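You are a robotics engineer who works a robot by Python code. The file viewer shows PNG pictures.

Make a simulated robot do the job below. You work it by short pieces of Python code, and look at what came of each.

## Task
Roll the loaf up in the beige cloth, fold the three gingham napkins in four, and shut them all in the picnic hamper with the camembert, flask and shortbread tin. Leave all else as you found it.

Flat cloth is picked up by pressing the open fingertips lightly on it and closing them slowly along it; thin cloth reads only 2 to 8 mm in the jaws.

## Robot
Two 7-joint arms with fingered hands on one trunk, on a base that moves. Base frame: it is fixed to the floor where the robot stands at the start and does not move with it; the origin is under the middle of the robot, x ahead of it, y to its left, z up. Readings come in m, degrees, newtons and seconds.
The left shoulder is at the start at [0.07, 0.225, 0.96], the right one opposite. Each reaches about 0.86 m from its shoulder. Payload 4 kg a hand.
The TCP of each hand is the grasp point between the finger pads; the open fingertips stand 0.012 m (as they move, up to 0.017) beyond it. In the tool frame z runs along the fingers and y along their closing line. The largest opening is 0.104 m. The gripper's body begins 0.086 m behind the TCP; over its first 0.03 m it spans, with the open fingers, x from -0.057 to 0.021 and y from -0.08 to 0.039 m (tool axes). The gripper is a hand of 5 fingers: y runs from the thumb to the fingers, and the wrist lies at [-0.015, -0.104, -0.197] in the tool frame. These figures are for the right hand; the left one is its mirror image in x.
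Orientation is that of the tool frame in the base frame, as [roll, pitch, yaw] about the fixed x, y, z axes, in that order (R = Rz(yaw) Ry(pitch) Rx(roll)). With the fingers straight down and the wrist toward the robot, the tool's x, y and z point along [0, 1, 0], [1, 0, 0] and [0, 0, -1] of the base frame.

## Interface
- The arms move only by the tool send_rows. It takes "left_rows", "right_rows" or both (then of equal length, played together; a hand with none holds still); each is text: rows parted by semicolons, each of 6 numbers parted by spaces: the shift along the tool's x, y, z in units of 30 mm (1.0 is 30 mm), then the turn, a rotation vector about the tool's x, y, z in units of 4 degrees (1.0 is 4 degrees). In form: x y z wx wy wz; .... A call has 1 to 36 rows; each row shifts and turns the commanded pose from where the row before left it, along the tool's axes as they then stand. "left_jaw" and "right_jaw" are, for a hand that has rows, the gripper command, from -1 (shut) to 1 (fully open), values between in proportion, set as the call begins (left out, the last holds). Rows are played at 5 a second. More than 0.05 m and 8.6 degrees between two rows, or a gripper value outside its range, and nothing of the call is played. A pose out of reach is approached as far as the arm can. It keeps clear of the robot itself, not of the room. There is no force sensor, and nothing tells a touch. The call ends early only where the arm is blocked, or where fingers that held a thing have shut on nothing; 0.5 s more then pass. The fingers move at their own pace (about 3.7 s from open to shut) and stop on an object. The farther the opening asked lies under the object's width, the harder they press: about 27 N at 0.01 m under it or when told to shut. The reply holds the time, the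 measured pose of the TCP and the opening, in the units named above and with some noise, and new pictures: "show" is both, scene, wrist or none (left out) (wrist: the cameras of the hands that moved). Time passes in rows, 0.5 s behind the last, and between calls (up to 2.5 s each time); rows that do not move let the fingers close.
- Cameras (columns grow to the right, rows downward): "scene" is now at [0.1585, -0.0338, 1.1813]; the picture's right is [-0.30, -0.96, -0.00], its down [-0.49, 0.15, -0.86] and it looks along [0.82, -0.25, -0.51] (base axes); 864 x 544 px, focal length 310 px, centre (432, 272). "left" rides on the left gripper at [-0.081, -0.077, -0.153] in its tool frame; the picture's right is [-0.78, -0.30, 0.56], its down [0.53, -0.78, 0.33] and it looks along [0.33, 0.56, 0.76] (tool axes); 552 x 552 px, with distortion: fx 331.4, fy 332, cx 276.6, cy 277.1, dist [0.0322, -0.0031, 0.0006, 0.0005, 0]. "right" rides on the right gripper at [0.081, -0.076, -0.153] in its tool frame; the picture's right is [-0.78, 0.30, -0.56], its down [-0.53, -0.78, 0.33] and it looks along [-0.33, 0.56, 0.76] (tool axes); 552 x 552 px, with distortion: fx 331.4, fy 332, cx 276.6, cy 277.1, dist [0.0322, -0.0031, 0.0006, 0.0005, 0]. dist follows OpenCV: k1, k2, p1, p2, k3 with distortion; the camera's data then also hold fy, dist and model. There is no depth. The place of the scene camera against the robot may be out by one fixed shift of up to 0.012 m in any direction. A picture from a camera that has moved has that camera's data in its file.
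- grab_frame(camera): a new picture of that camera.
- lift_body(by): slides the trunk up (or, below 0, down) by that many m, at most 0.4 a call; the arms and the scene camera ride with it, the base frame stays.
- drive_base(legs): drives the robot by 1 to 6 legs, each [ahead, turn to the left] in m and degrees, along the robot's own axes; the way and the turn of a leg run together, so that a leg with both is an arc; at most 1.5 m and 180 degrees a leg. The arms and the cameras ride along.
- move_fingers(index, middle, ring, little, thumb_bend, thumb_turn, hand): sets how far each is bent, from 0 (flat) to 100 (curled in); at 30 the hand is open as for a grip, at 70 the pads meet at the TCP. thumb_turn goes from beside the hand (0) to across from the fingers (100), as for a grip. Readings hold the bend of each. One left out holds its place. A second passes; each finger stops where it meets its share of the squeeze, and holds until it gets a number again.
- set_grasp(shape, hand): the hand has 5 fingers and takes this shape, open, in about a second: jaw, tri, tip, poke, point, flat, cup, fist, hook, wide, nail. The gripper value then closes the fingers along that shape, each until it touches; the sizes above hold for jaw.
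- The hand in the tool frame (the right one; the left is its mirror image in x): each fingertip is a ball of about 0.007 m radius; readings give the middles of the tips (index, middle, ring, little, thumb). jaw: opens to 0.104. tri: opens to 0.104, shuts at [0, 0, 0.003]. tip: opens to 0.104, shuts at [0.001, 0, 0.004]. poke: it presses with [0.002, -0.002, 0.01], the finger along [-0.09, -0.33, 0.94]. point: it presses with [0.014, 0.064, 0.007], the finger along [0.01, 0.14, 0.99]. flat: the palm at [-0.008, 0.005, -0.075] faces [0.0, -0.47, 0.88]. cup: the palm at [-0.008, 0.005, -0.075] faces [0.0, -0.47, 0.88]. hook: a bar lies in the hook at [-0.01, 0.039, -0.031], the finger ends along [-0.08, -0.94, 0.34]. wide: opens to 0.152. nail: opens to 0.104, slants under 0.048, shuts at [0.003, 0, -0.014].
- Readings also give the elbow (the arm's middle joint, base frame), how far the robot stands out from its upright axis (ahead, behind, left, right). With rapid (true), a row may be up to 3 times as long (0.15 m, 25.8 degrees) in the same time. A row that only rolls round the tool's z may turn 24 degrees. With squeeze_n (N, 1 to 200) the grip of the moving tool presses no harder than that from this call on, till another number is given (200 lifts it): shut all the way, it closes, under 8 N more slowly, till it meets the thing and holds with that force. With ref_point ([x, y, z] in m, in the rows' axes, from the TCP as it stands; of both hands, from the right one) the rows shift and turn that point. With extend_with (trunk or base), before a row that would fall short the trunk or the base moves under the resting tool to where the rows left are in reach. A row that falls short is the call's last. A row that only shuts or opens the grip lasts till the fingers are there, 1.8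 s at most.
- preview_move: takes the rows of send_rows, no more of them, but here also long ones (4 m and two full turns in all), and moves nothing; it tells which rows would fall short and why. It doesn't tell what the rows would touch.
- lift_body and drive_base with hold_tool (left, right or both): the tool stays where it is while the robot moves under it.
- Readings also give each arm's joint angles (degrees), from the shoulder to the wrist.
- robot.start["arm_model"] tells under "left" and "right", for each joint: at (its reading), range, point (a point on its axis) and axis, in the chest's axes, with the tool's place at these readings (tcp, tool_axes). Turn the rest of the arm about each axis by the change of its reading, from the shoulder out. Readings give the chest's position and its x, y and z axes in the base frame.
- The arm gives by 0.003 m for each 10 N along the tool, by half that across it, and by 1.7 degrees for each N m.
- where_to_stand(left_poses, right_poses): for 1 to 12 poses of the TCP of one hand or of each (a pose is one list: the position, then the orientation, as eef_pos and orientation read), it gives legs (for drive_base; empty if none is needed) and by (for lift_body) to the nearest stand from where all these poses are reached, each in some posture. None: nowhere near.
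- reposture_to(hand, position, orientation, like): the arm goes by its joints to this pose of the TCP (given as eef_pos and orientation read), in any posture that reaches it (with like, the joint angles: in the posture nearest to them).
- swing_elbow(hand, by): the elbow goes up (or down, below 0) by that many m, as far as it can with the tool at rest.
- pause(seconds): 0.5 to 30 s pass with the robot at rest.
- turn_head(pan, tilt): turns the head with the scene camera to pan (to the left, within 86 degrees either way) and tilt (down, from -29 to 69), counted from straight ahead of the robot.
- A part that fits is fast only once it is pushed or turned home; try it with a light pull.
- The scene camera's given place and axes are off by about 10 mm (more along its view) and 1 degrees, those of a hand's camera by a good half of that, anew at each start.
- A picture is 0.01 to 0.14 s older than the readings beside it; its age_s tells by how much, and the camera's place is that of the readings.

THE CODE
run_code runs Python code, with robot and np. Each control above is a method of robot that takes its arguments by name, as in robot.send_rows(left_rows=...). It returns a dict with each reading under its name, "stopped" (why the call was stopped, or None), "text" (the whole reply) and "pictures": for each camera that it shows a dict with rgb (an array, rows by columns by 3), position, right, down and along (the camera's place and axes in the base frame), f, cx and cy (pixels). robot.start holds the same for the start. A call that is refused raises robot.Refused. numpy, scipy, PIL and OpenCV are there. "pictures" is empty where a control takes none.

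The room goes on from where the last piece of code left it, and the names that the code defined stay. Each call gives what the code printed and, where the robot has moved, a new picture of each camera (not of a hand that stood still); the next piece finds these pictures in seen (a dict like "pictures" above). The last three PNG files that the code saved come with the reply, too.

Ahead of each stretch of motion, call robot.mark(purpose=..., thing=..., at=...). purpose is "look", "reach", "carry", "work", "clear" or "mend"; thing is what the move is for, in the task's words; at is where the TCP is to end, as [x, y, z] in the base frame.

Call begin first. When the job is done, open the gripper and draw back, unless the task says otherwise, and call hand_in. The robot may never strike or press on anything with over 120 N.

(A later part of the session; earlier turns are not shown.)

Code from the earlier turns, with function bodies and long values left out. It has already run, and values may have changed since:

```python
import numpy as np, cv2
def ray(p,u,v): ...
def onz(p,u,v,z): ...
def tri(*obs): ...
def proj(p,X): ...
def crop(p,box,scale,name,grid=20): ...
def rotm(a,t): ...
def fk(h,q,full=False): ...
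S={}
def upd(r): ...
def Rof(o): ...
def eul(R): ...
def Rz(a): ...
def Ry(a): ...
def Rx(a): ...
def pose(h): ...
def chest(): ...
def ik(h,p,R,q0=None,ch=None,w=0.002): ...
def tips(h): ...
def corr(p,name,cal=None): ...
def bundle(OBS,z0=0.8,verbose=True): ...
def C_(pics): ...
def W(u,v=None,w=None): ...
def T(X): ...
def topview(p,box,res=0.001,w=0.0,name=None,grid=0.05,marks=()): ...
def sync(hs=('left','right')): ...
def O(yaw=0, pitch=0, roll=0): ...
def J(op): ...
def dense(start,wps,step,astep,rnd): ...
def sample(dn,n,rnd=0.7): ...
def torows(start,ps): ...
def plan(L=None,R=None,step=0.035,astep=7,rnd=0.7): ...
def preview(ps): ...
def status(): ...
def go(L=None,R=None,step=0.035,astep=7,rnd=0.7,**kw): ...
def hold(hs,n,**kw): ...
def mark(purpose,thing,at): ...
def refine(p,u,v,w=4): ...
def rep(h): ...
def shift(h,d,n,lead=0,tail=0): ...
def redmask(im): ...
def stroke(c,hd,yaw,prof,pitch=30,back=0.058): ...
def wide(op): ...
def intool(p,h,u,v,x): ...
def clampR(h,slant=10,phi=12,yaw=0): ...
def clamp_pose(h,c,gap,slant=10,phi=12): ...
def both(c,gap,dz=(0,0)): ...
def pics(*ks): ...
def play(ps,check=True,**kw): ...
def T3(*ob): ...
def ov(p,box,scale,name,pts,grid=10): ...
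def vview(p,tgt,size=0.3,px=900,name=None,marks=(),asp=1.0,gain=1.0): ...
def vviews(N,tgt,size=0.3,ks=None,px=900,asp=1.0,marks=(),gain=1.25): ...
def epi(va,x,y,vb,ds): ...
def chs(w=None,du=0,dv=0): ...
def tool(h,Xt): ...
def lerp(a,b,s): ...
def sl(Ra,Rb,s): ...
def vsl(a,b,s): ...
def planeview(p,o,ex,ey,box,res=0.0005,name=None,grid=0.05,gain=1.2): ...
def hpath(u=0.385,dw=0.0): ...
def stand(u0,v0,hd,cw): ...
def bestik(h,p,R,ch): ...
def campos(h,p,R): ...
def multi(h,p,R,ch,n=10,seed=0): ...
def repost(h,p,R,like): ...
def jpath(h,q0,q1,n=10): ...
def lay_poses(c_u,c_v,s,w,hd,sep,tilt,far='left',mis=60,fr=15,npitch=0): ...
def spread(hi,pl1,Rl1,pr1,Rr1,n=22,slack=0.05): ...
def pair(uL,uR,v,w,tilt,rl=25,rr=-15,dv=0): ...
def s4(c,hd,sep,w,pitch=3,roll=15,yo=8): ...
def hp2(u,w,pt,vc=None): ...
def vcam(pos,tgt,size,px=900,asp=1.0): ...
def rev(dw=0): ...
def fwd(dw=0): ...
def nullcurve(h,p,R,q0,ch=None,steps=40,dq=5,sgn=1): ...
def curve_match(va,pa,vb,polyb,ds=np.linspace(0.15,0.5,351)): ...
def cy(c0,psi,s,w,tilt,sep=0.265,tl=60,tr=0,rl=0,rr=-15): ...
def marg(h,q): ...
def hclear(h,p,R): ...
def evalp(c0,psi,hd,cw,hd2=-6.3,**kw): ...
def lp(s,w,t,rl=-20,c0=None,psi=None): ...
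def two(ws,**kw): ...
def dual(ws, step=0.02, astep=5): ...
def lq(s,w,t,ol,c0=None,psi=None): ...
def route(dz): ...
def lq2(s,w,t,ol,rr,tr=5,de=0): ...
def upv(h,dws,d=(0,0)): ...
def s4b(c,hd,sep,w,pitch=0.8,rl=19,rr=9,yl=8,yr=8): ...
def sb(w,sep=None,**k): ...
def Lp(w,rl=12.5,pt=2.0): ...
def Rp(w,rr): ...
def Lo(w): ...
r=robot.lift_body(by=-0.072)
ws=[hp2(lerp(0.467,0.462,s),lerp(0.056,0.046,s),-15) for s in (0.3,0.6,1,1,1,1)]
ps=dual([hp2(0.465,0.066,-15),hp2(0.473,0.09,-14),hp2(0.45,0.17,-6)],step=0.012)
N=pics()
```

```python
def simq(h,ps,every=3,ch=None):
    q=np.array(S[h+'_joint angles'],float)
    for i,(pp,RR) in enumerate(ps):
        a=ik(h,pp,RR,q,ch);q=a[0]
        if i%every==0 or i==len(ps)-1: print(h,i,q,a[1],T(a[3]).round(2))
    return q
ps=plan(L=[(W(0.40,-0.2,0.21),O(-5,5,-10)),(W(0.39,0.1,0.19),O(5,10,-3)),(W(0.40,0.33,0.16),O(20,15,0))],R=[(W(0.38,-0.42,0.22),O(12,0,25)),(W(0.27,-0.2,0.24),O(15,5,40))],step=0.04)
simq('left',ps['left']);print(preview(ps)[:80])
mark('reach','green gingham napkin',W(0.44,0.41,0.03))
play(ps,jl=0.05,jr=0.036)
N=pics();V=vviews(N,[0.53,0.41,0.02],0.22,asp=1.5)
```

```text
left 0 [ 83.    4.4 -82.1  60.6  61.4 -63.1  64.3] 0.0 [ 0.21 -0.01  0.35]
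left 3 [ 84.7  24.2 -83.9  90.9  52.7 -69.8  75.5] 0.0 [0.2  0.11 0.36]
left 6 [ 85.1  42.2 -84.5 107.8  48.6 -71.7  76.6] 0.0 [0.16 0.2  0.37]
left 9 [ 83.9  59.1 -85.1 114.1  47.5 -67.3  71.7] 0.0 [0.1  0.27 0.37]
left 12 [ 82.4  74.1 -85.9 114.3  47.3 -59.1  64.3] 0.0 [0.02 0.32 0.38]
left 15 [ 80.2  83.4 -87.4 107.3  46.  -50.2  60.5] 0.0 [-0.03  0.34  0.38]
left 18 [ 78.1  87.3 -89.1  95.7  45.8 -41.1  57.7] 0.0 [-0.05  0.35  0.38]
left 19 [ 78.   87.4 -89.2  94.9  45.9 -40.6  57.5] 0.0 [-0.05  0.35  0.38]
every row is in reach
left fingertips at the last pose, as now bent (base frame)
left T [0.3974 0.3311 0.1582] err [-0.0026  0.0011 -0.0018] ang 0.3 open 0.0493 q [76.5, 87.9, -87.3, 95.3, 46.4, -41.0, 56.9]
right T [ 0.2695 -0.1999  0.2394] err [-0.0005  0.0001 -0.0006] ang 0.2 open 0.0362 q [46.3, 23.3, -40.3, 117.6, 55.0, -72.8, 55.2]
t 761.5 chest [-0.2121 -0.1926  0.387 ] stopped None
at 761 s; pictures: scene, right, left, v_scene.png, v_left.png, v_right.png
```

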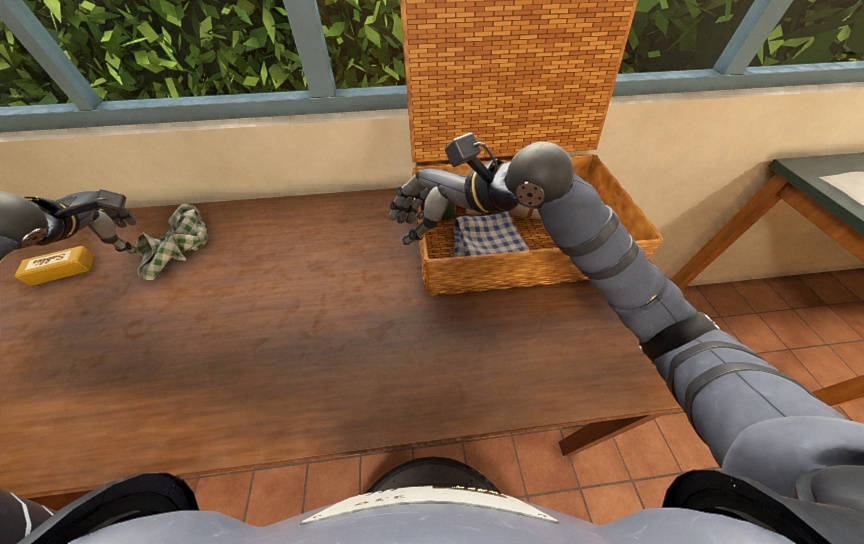

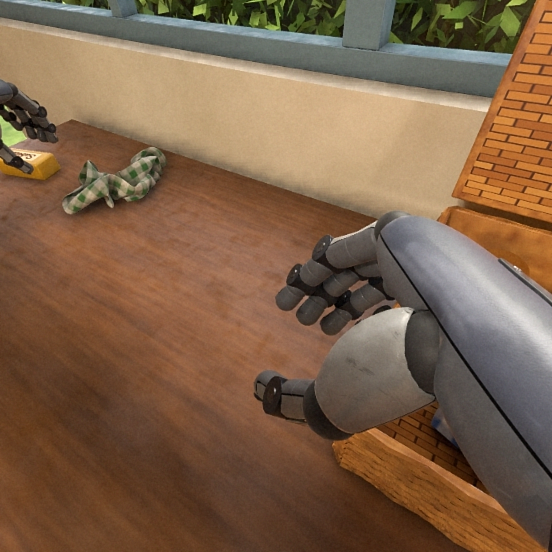

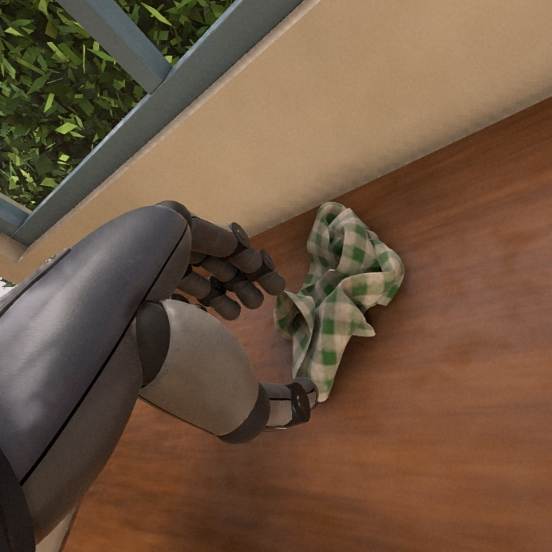

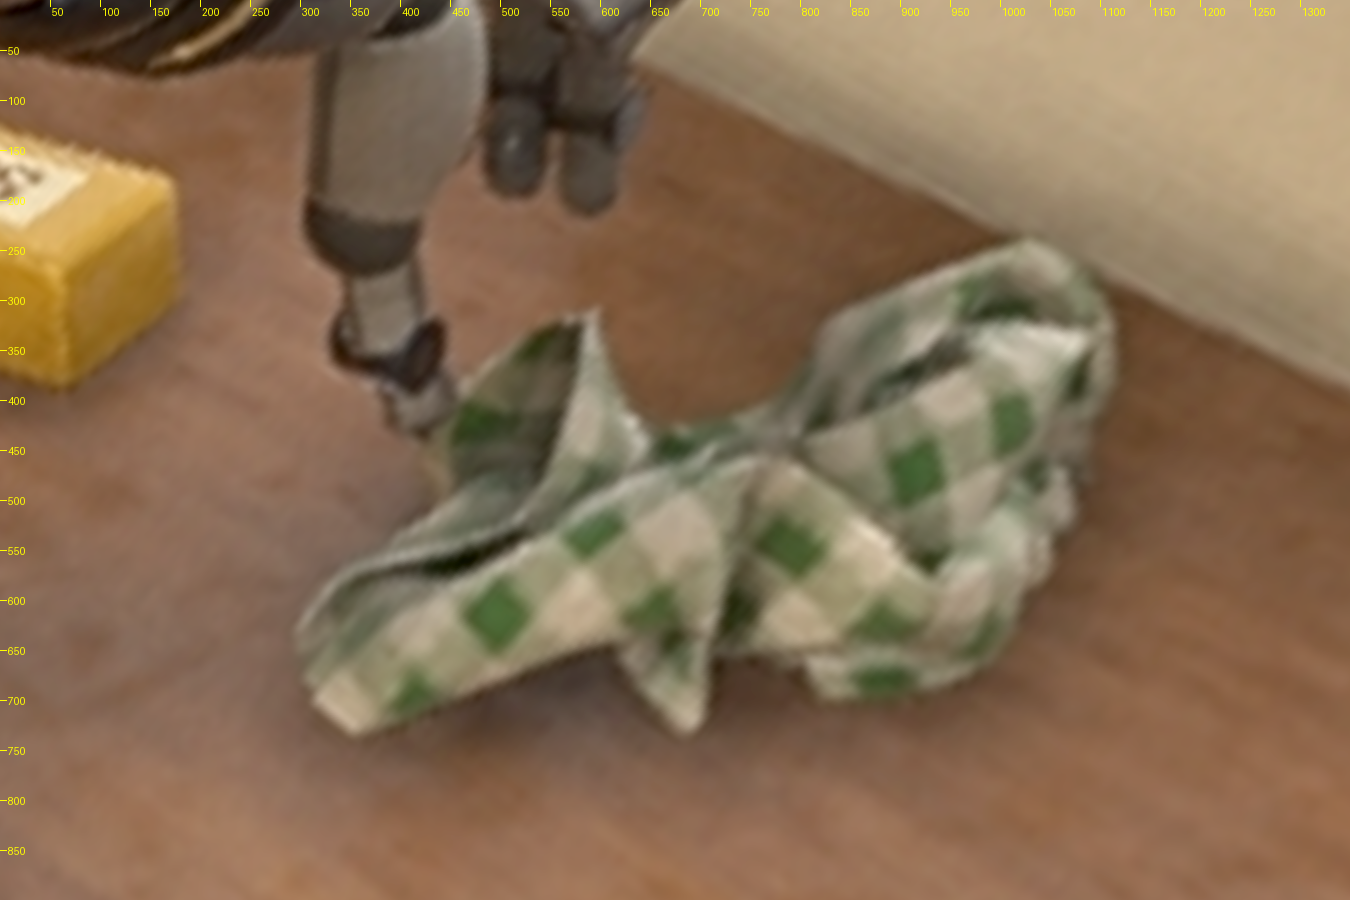

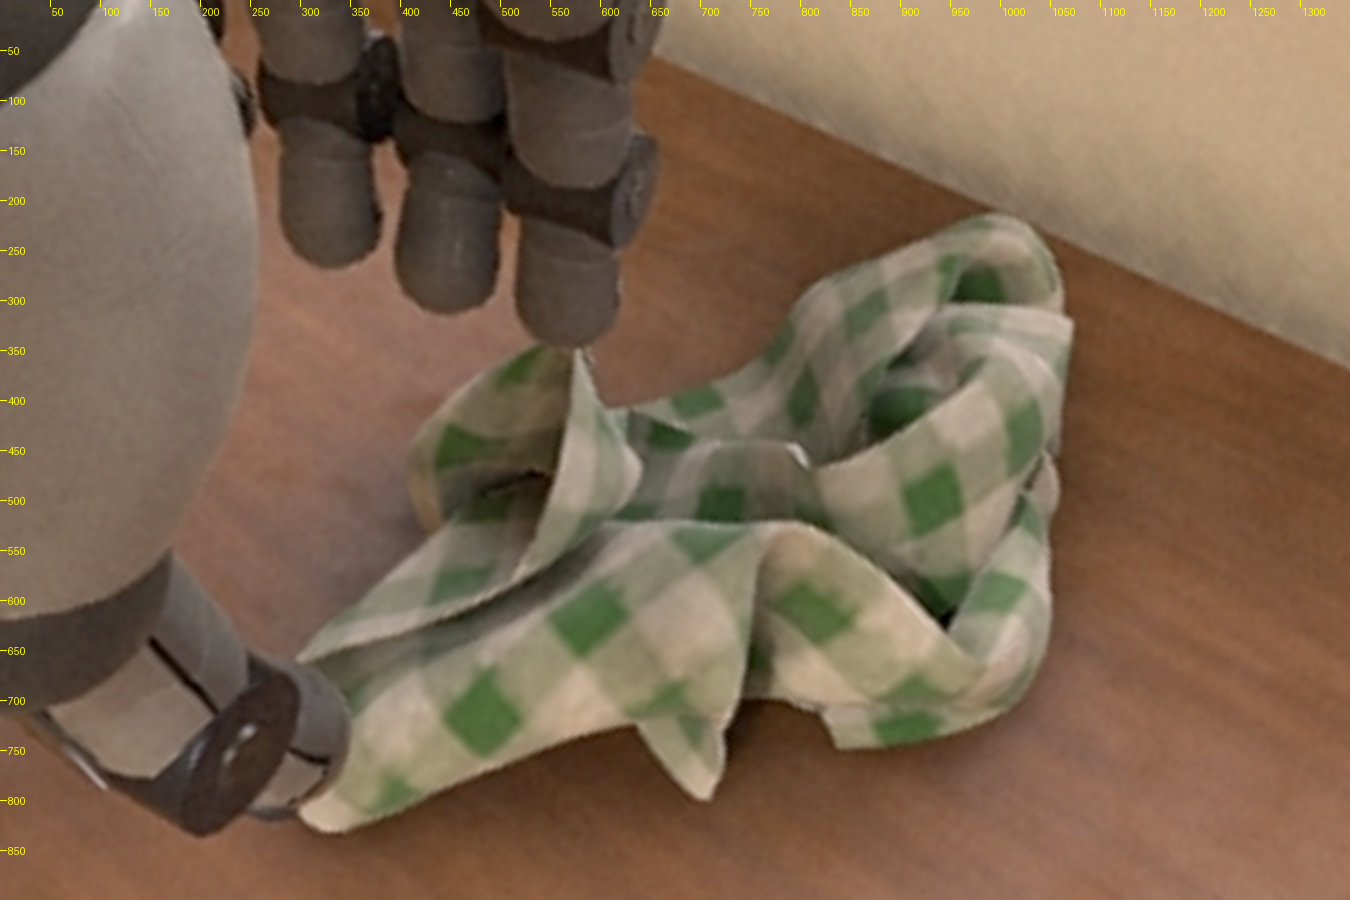

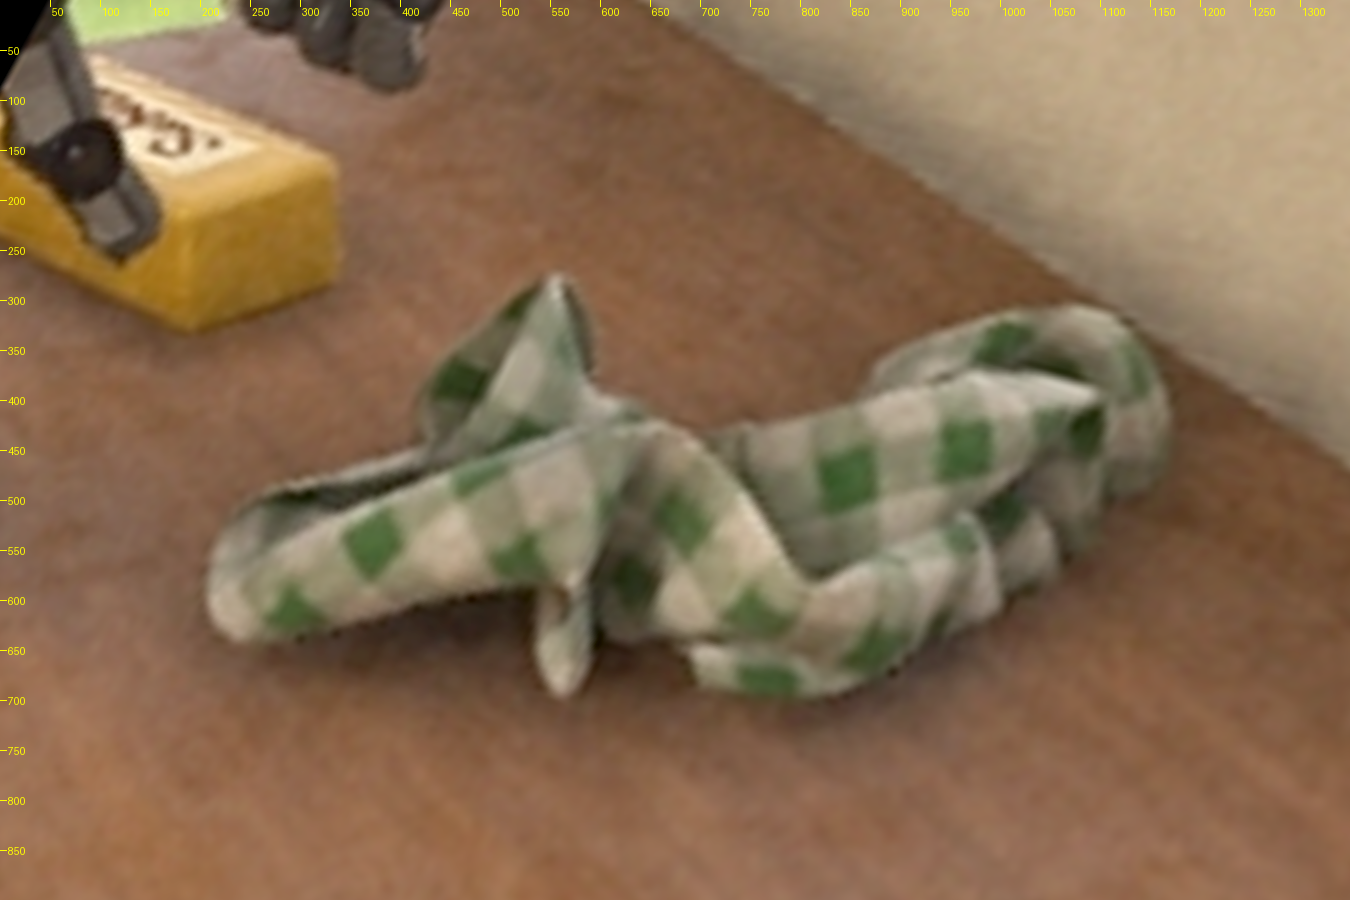

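```python
sc,le,ri=V['scene'],V['left'],V['right']
print('peak',T3((sc,592,314),(le,579,352),(ri,555,277)))
print('sqL',T3((sc,478,425),(le,460,447),(ri,455,385)))
print('sqL2',T3((sc,537,345),(le,517,370),(ri,518,305)))
print('right face',T3((sc,590,415),(le,585,450),(ri,525,375)))
print('hem base',T3((sc,525,515),(le,520,575),(ri,445,455)))
print('near end',T3((sc,350,730),(le,325,828),(ri,240,640)))
print('ridge',T3((sc,770,458),(le,790,523),(ri,660,425)))
print('down tip',T3((sc,690,732),(le,705,797),(ri,563,695)))
print('flat corner',T3((sc,820,697),(le,836,747),(ri,703,685)))
```

```text
peak (array([0.496 , 0.4047, 0.0752]), [0.0009, 0.001, 0.0001])
sqL (array([0.482 , 0.4307, 0.04  ]), [0.0016, 0.0014, 0.001])
sqL2 (array([0.4942, 0.4222, 0.061 ]), [0.0014, 0.0014, 0.0004])
right face (array([0.4858, 0.3958, 0.0571]), [0.0015, 0.0021, 0.002])
hem base (array([0.4623, 0.3921, 0.0422]), [0.001, 0.0008, 0.0006])
near end (array([0.4107, 0.3977, 0.0042]), [0.0008, 0.0015, 0.0008])
ridge (array([0.4957, 0.348 , 0.0622]), [0.0016, 0.0011, 0.0009])
down tip (array([0.4696, 0.3466, 0.0002]), [0.0011, 0.0005, 0.0007])
flat corner (array([0.4978, 0.3327, 0.0024]), [0.0013, 0.0008, 0.0007])
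at 761 s; pictures: none, as the robot has not moved
```

```python
R0=O(25,15,0);g=W(0.497,0.408,0.057)
mark('reach','green gingham napkin',g)
go(L=[(W(0.485,0.40,0.115),R0,0.025),(g,R0,0.015)],jl=0.045,quiet=True)
hold(['left'],8,jl=0,sq=14)
N=pics('left','scene');V=vviews(N,[0.497,0.405,0.05],0.18,asp=1.4,px=700)
```

```text
left T [0.4937 0.409  0.0555] err [-0.0033  0.001  -0.0015] ang 0.4 open 0.0 q [69.9, 63.4, -93.3, 48.7, 61.3, -20.9, 44.5]
right T [ 0.2695 -0.1999  0.2398] err [-0.0005  0.0001 -0.0002] ang 0.2 open 0.0362 q [45.9, 23.4, -40.4, 117.6, 54.9, -72.5, 55.0]
t 767.9 chest [-0.2121 -0.1923  0.39  ] stopped None
at 768 s; pictures: scene, left, v_left.png, v_scene.png
```

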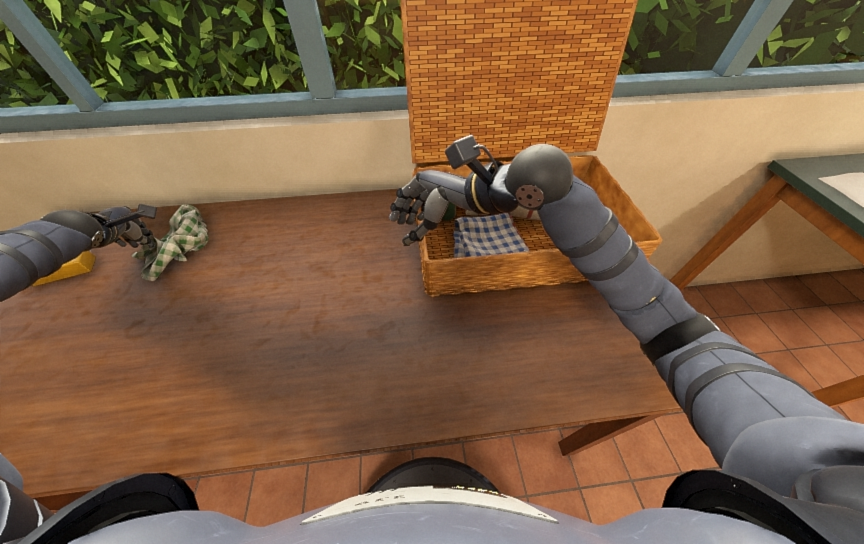

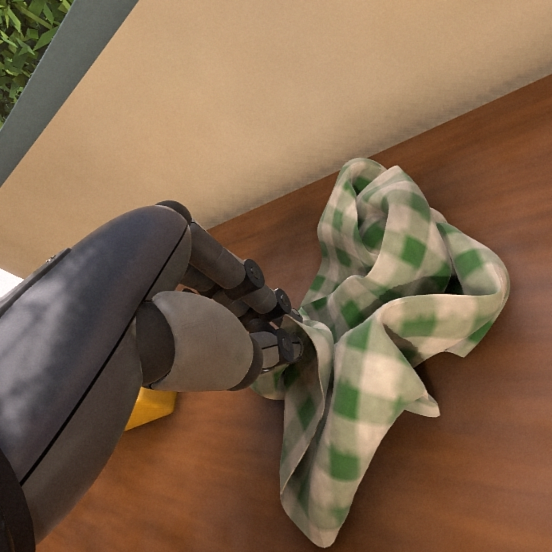

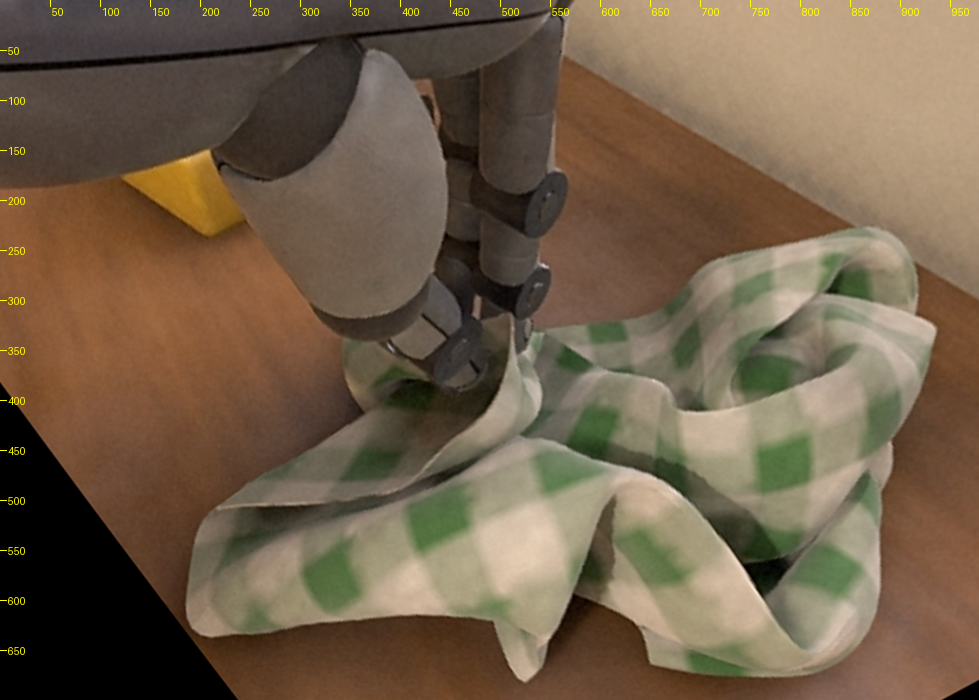

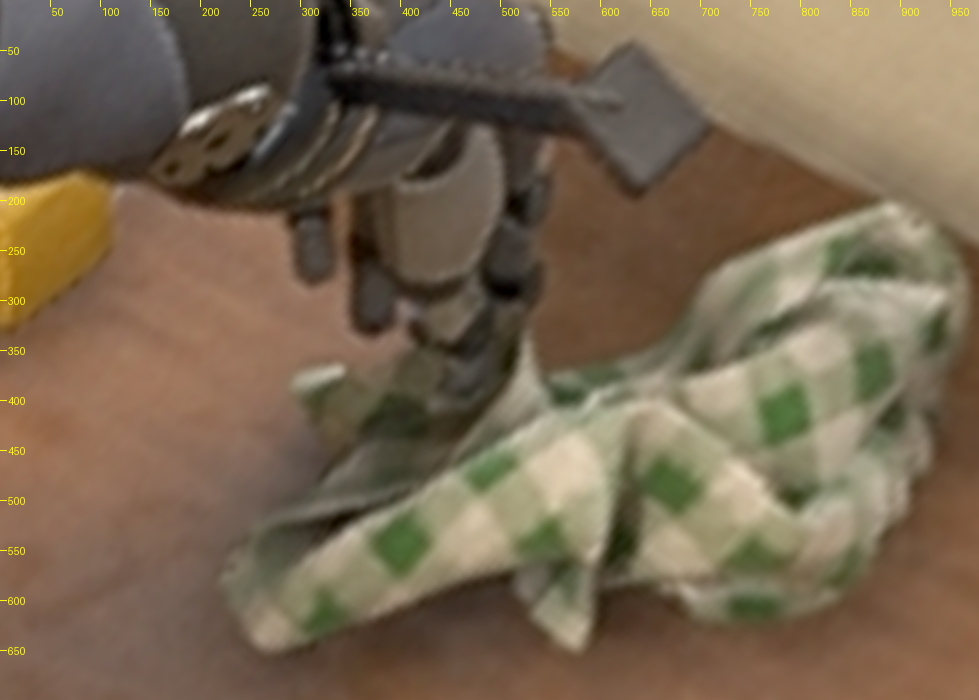

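```python
ps=plan(L=[(W(0.47,0.37,0.17),O(20,13,-8),0.022),(W(0.36,0.15,0.30),O(0,12,-30),0.028),(W(0.28,0.02,0.345),O(-10,10,-42),0.026)])
simq('left',ps['left'])
mark('carry','green gingham napkin',W(0.28,0.02,0.515))
play(ps,quiet=True)
r=robot.lift_body(by=0.17);upd(r);sync();status();print(T(S['left_elbow']))
N=pics();V=vviews(N,[0.28,0.02,0.34],0.42,asp=0.9,px=1000)
```

```text
left 0 [ 70.6  63.3 -93.3  48.6  62.8 -21.4  42.4] 0.0 [0.07 0.29 0.33]
left 3 [ 76.1  71.1 -91.2  60.5  69.9 -27.   34.7] 0.0 [0.04 0.31 0.36]
left 6 [ 81.   77.3 -87.9  69.7  78.  -33.5  27.2] 0.0 [0.01 0.33 0.38]
left 9 [ 83.5  84.1 -85.5  83.8  84.6 -37.2  25.7] 0.0 [-0.03  0.34  0.38]
left 12 [ 85.8  88.6 -83.1  94.7  92.5 -40.1  24.3] 0.0 [-0.05  0.35  0.39]
left 15 [ 88.2  91.1 -80.8 103.6 100.3 -42.   23.9] 0.0 [-0.07  0.35  0.39]
left 18 [ 89.9  92.4 -79.3 111.9 105.7 -42.9  27. ] 0.0 [-0.08  0.35  0.39]
left 21 [ 91.3  92.2 -78.1 119.6 109.8 -42.4  31.8] 0.0 [-0.08  0.35  0.39]
left 23 [ 91.8  91.8 -77.6 122.  110.9 -41.8  33.7] 0.0 [-0.07  0.35  0.39]
left T [0.2778 0.0209 0.5126] err [0. 0. 0.] ang 0.0 open 0.0 q [86.6, 92.4, -72.9, 122.6, 110.9, -41.4, 33.8]
right T [ 0.27   -0.2     0.4092] err [0. 0. 0.] ang 0.0 open 0.0362 q [45.8, 23.4, -40.3, 117.5, 54.8, -72.6, 54.9]
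t 775.9 chest [-0.2118 -0.1924  0.5602] stopped None
[-0.0761  0.3509  0.566 ]
at 776 s; pictures: scene, right, left, v_scene.png, v_left.png, v_right.png
```

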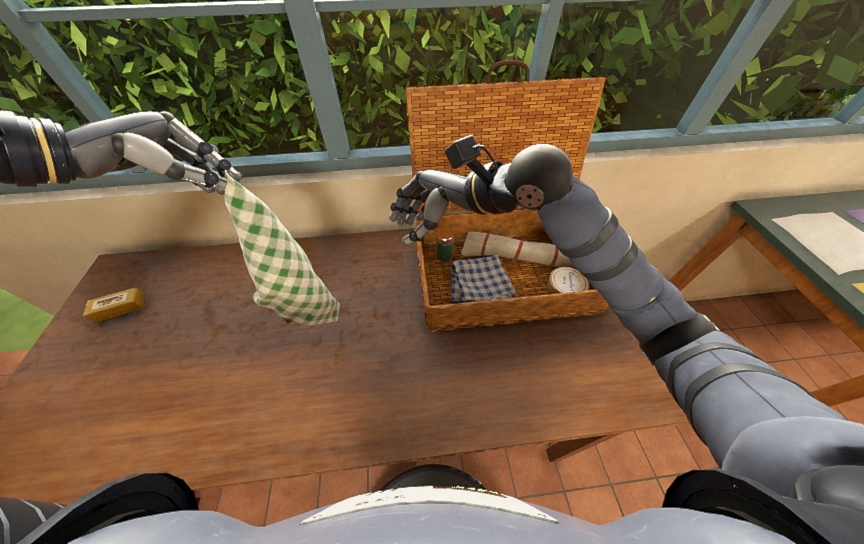

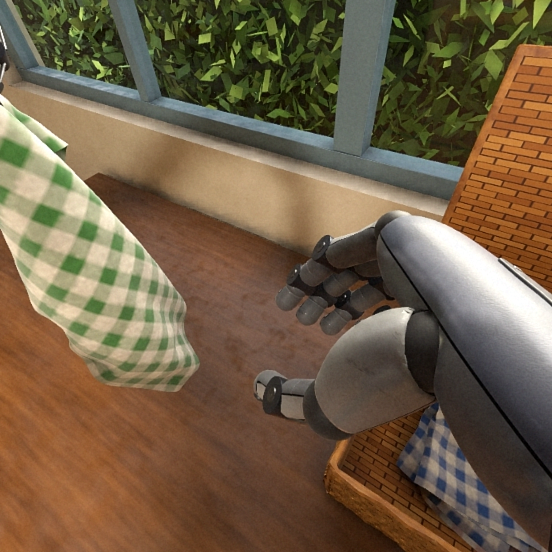

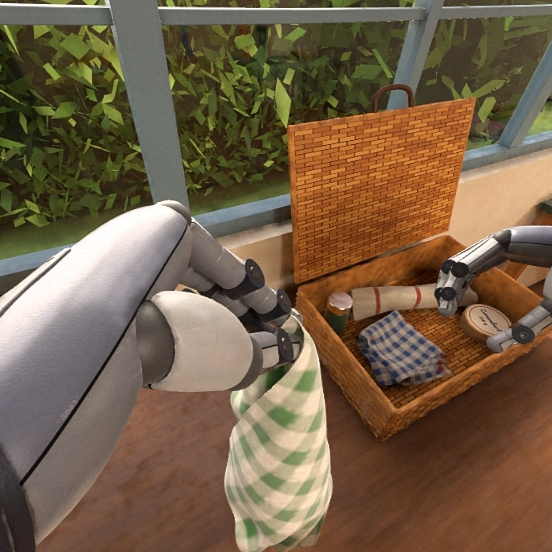

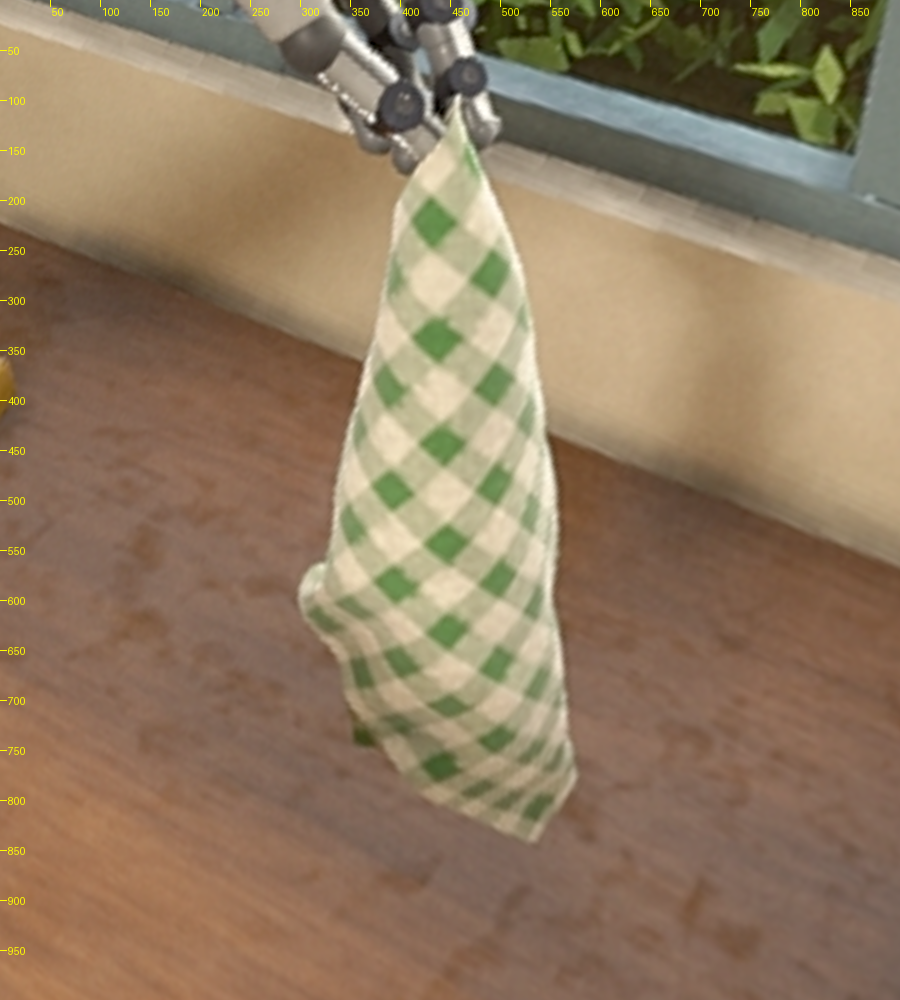

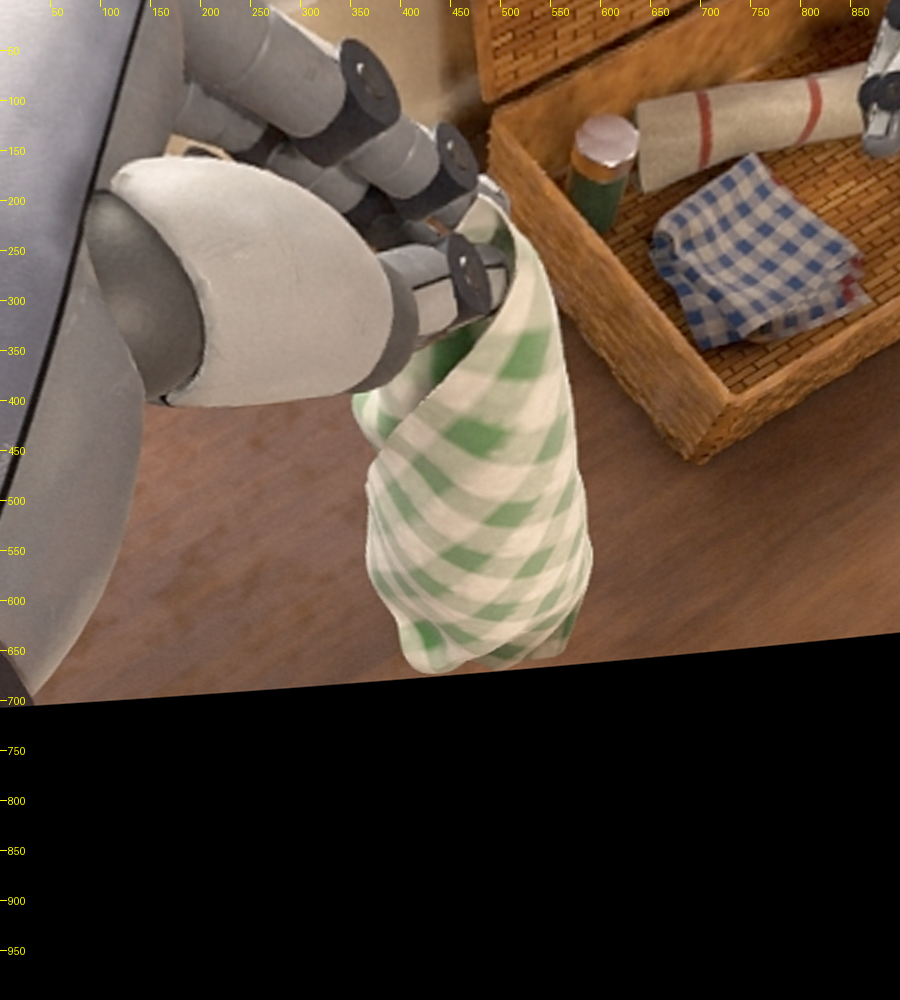

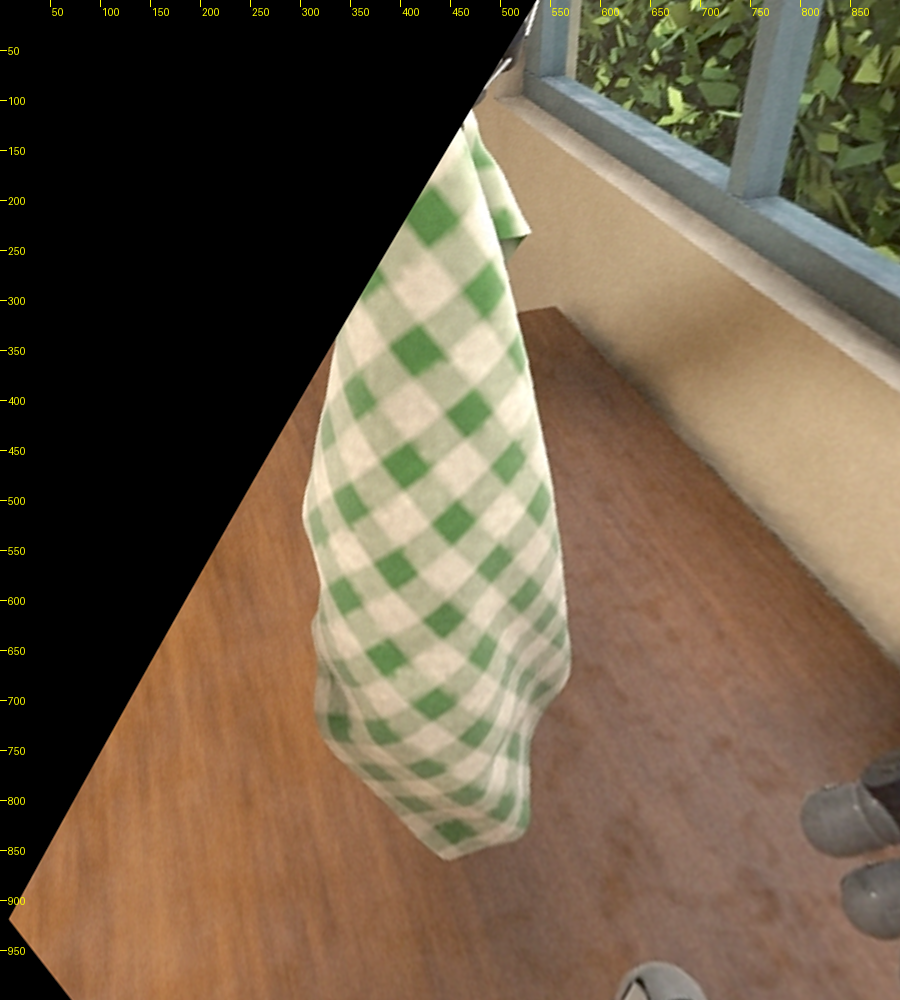

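```python
N=pics();V=vviews(N,[0.25,-0.02,0.2],0.16,asp=1.1,px=900,ks=['scene','right'])
```

```text
at 777 s; pictures: v_scene.png, v_right.png
```

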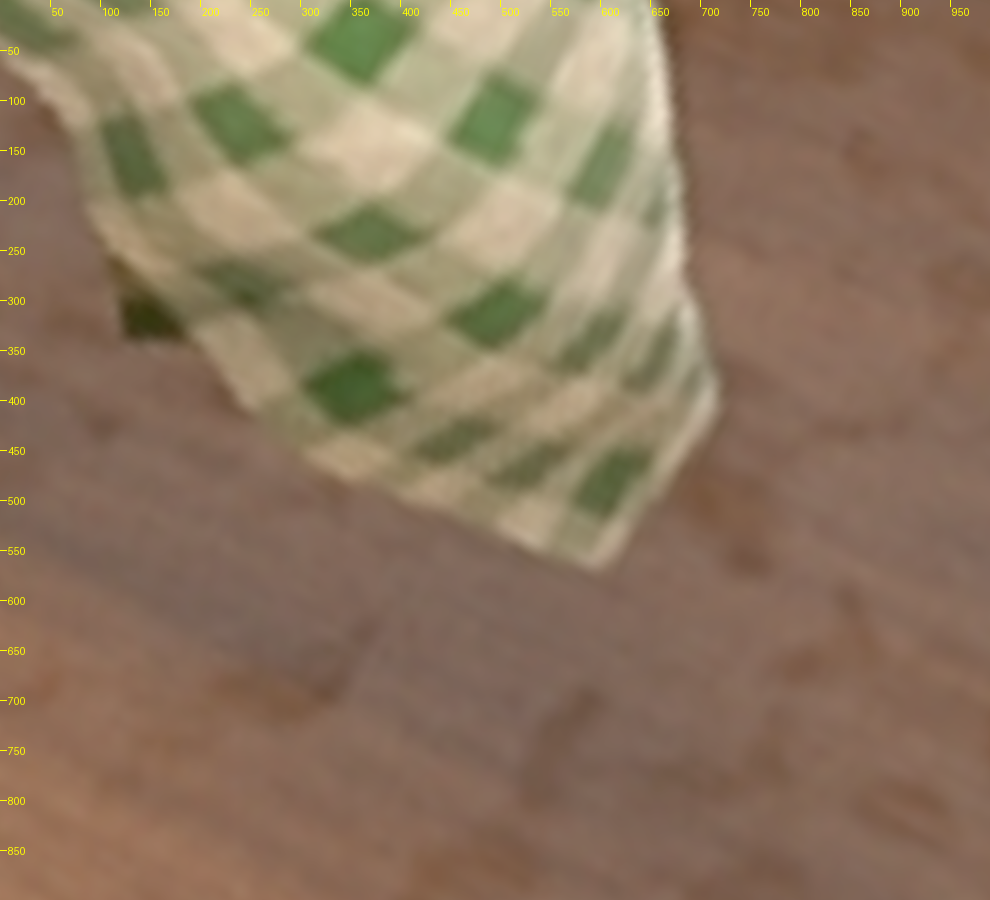

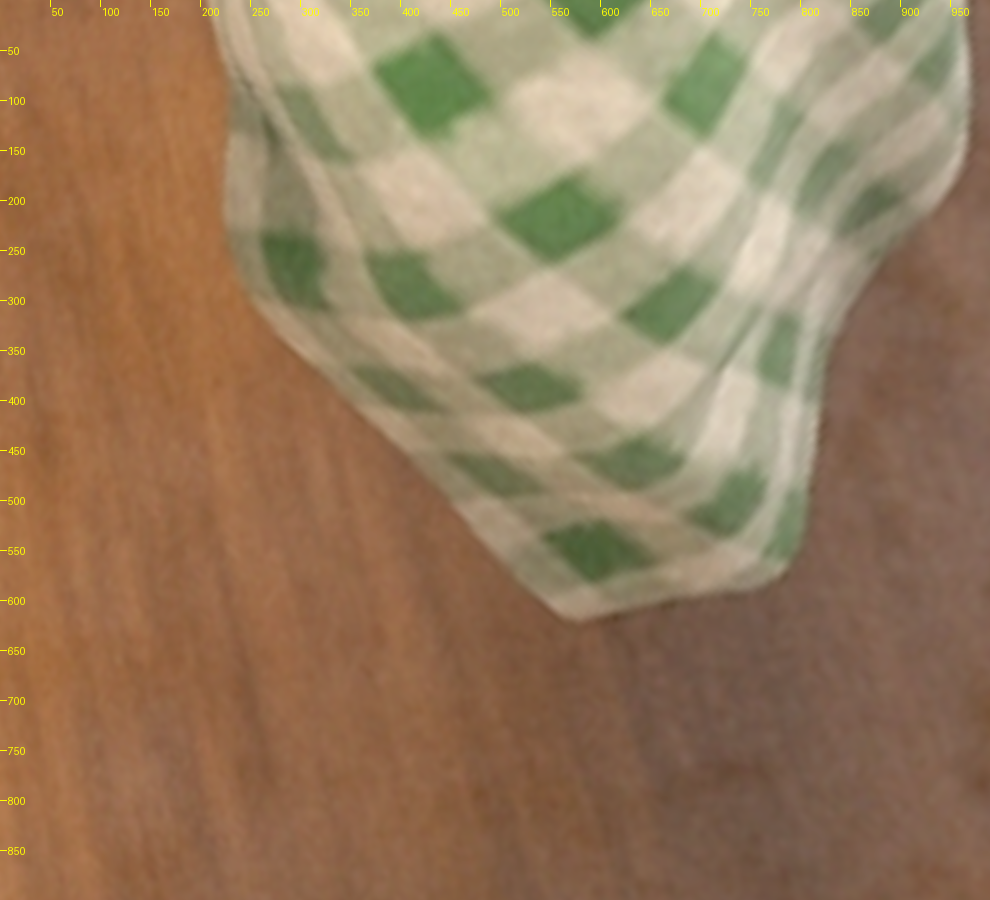

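```python
sc,ri=V['scene'],V['right']
for n,a,b in [('tip',(600,568),(575,620)),('sq0',(612,483),(595,550)),('l1',(530,465),(495,475)),('l2',(453,442),(397,388)),('l3',(352,388),(293,270)),('r1',(652,358),(728,503)),('r2',(693,378),(785,527)),('in1',(593,343),(637,463)),('in2',(495,315),(530,387)),('rend',(720,405),(790,570))]:
    print(n,T3((sc,)+a,(ri,)+b))
print(epi(sc,125,337,ri,[0.68,0.72,0.76,0.8]))
```

```text
tip (array([ 0.2615, -0.0358,  0.1593]), [0.0006, 0.0006])
sq0 (array([ 0.2644, -0.036 ,  0.1839]), [0.0008, 0.0008])
l1 (array([ 0.2479, -0.028 ,  0.204 ]), [0.0004, 0.0004])
l2 (array([ 0.2326, -0.021 ,  0.2258]), [0.0007, 0.0007])
l3 (array([ 0.2188, -0.0102,  0.2499]), [0.0002, 0.0002])
r1 (array([ 0.2913, -0.0312,  0.1847]), [0.0007, 0.0007])
r2 (array([ 0.302 , -0.0337,  0.1713]), [0.0019, 0.0019])
in1 (array([ 0.2745, -0.0282,  0.2039]), [0.0029, 0.0029])
in2 (array([ 0.2579, -0.018 ,  0.2221]), [0.0047, 0.0047])
rend (array([ 0.3016, -0.0401,  0.1666]), [0.0015, 0.0015])
[([0.23, 0.044, 0.216], [309.0, 145.0]), ([0.25, 0.058, 0.184], [398.0, 174.0]), ([0.269, 0.073, 0.152], [475.0, 200.0]), ([0.288, 0.088, 0.121], [542.0, 222.0])]
at 777 s; pictures: none, as the robot has not moved
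```

```python
pr=W(0.25,-0.15,0.20);Rr=O(5,0,82)
ps=plan(L=[(W(0.28,0.02,0.545),O(-62,10,-30),0.012)],R=[(pr,Rr)],step=0.026,astep=5)
simq('left',ps['left']);print(preview(ps)[:200])
mark('reach','lowest corner of the green napkin',pr)
play(ps,jr=0.036)
N=pics();V=vviews(N,[0.265,0.0,0.23],0.25,asp=1.1,px=900)
```

```text
left 0 [ 86.7  92.1 -72.9 122.1 111.9 -41.8  32.4] 0.0 [-0.07  0.35  0.57]
left 3 [ 87.4  87.2 -71.8 113.7 125.3 -50.5  12.3] 0.0 [-0.05  0.35  0.56]
left 6 [ 88.1  80.6 -70.1 104.6 132.9 -62.2  -2.3] 0.0 [-0.01  0.34  0.56]
left 9 [ 89.5  73.2 -68.8  95.6 136.4 -74.7 -13.1] 0.0 [0.03 0.32 0.57]
left 12 [ 90.8  68.1 -68.4  89.8 137.5 -83.  -19.1] 0.0 [0.06 0.31 0.57]
every row is in reach
left fingertips at the last pose, as now bent (base frame): [[0.846, -1.055, 1.346], [0.861, -1.049, 1.337], [0.871, -1.036, 1.332], [0.889, -1.026, 1.335], [0.846, -1.042, 1.341
left T [0.28   0.02   0.5459] err [ 0.     -0.      0.0009] ang 0.4 open 0.0 q [91.4, 68.2, -69.0, 89.8, 137.7, -82.9, -19.6]
right T [ 0.249  -0.1494  0.2008] err [-0.001   0.0006  0.0008] ang 0.6 open 0.0362 q [9.2, 14.7, -37.6, 88.9, 99.3, -28.8, 1.0]
t 779.5 chest [-0.2121 -0.1922  0.5606] stopped None
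at 780 s; pictures: scene, right, left, v_scene.png, v_left.png, v_right.png
```

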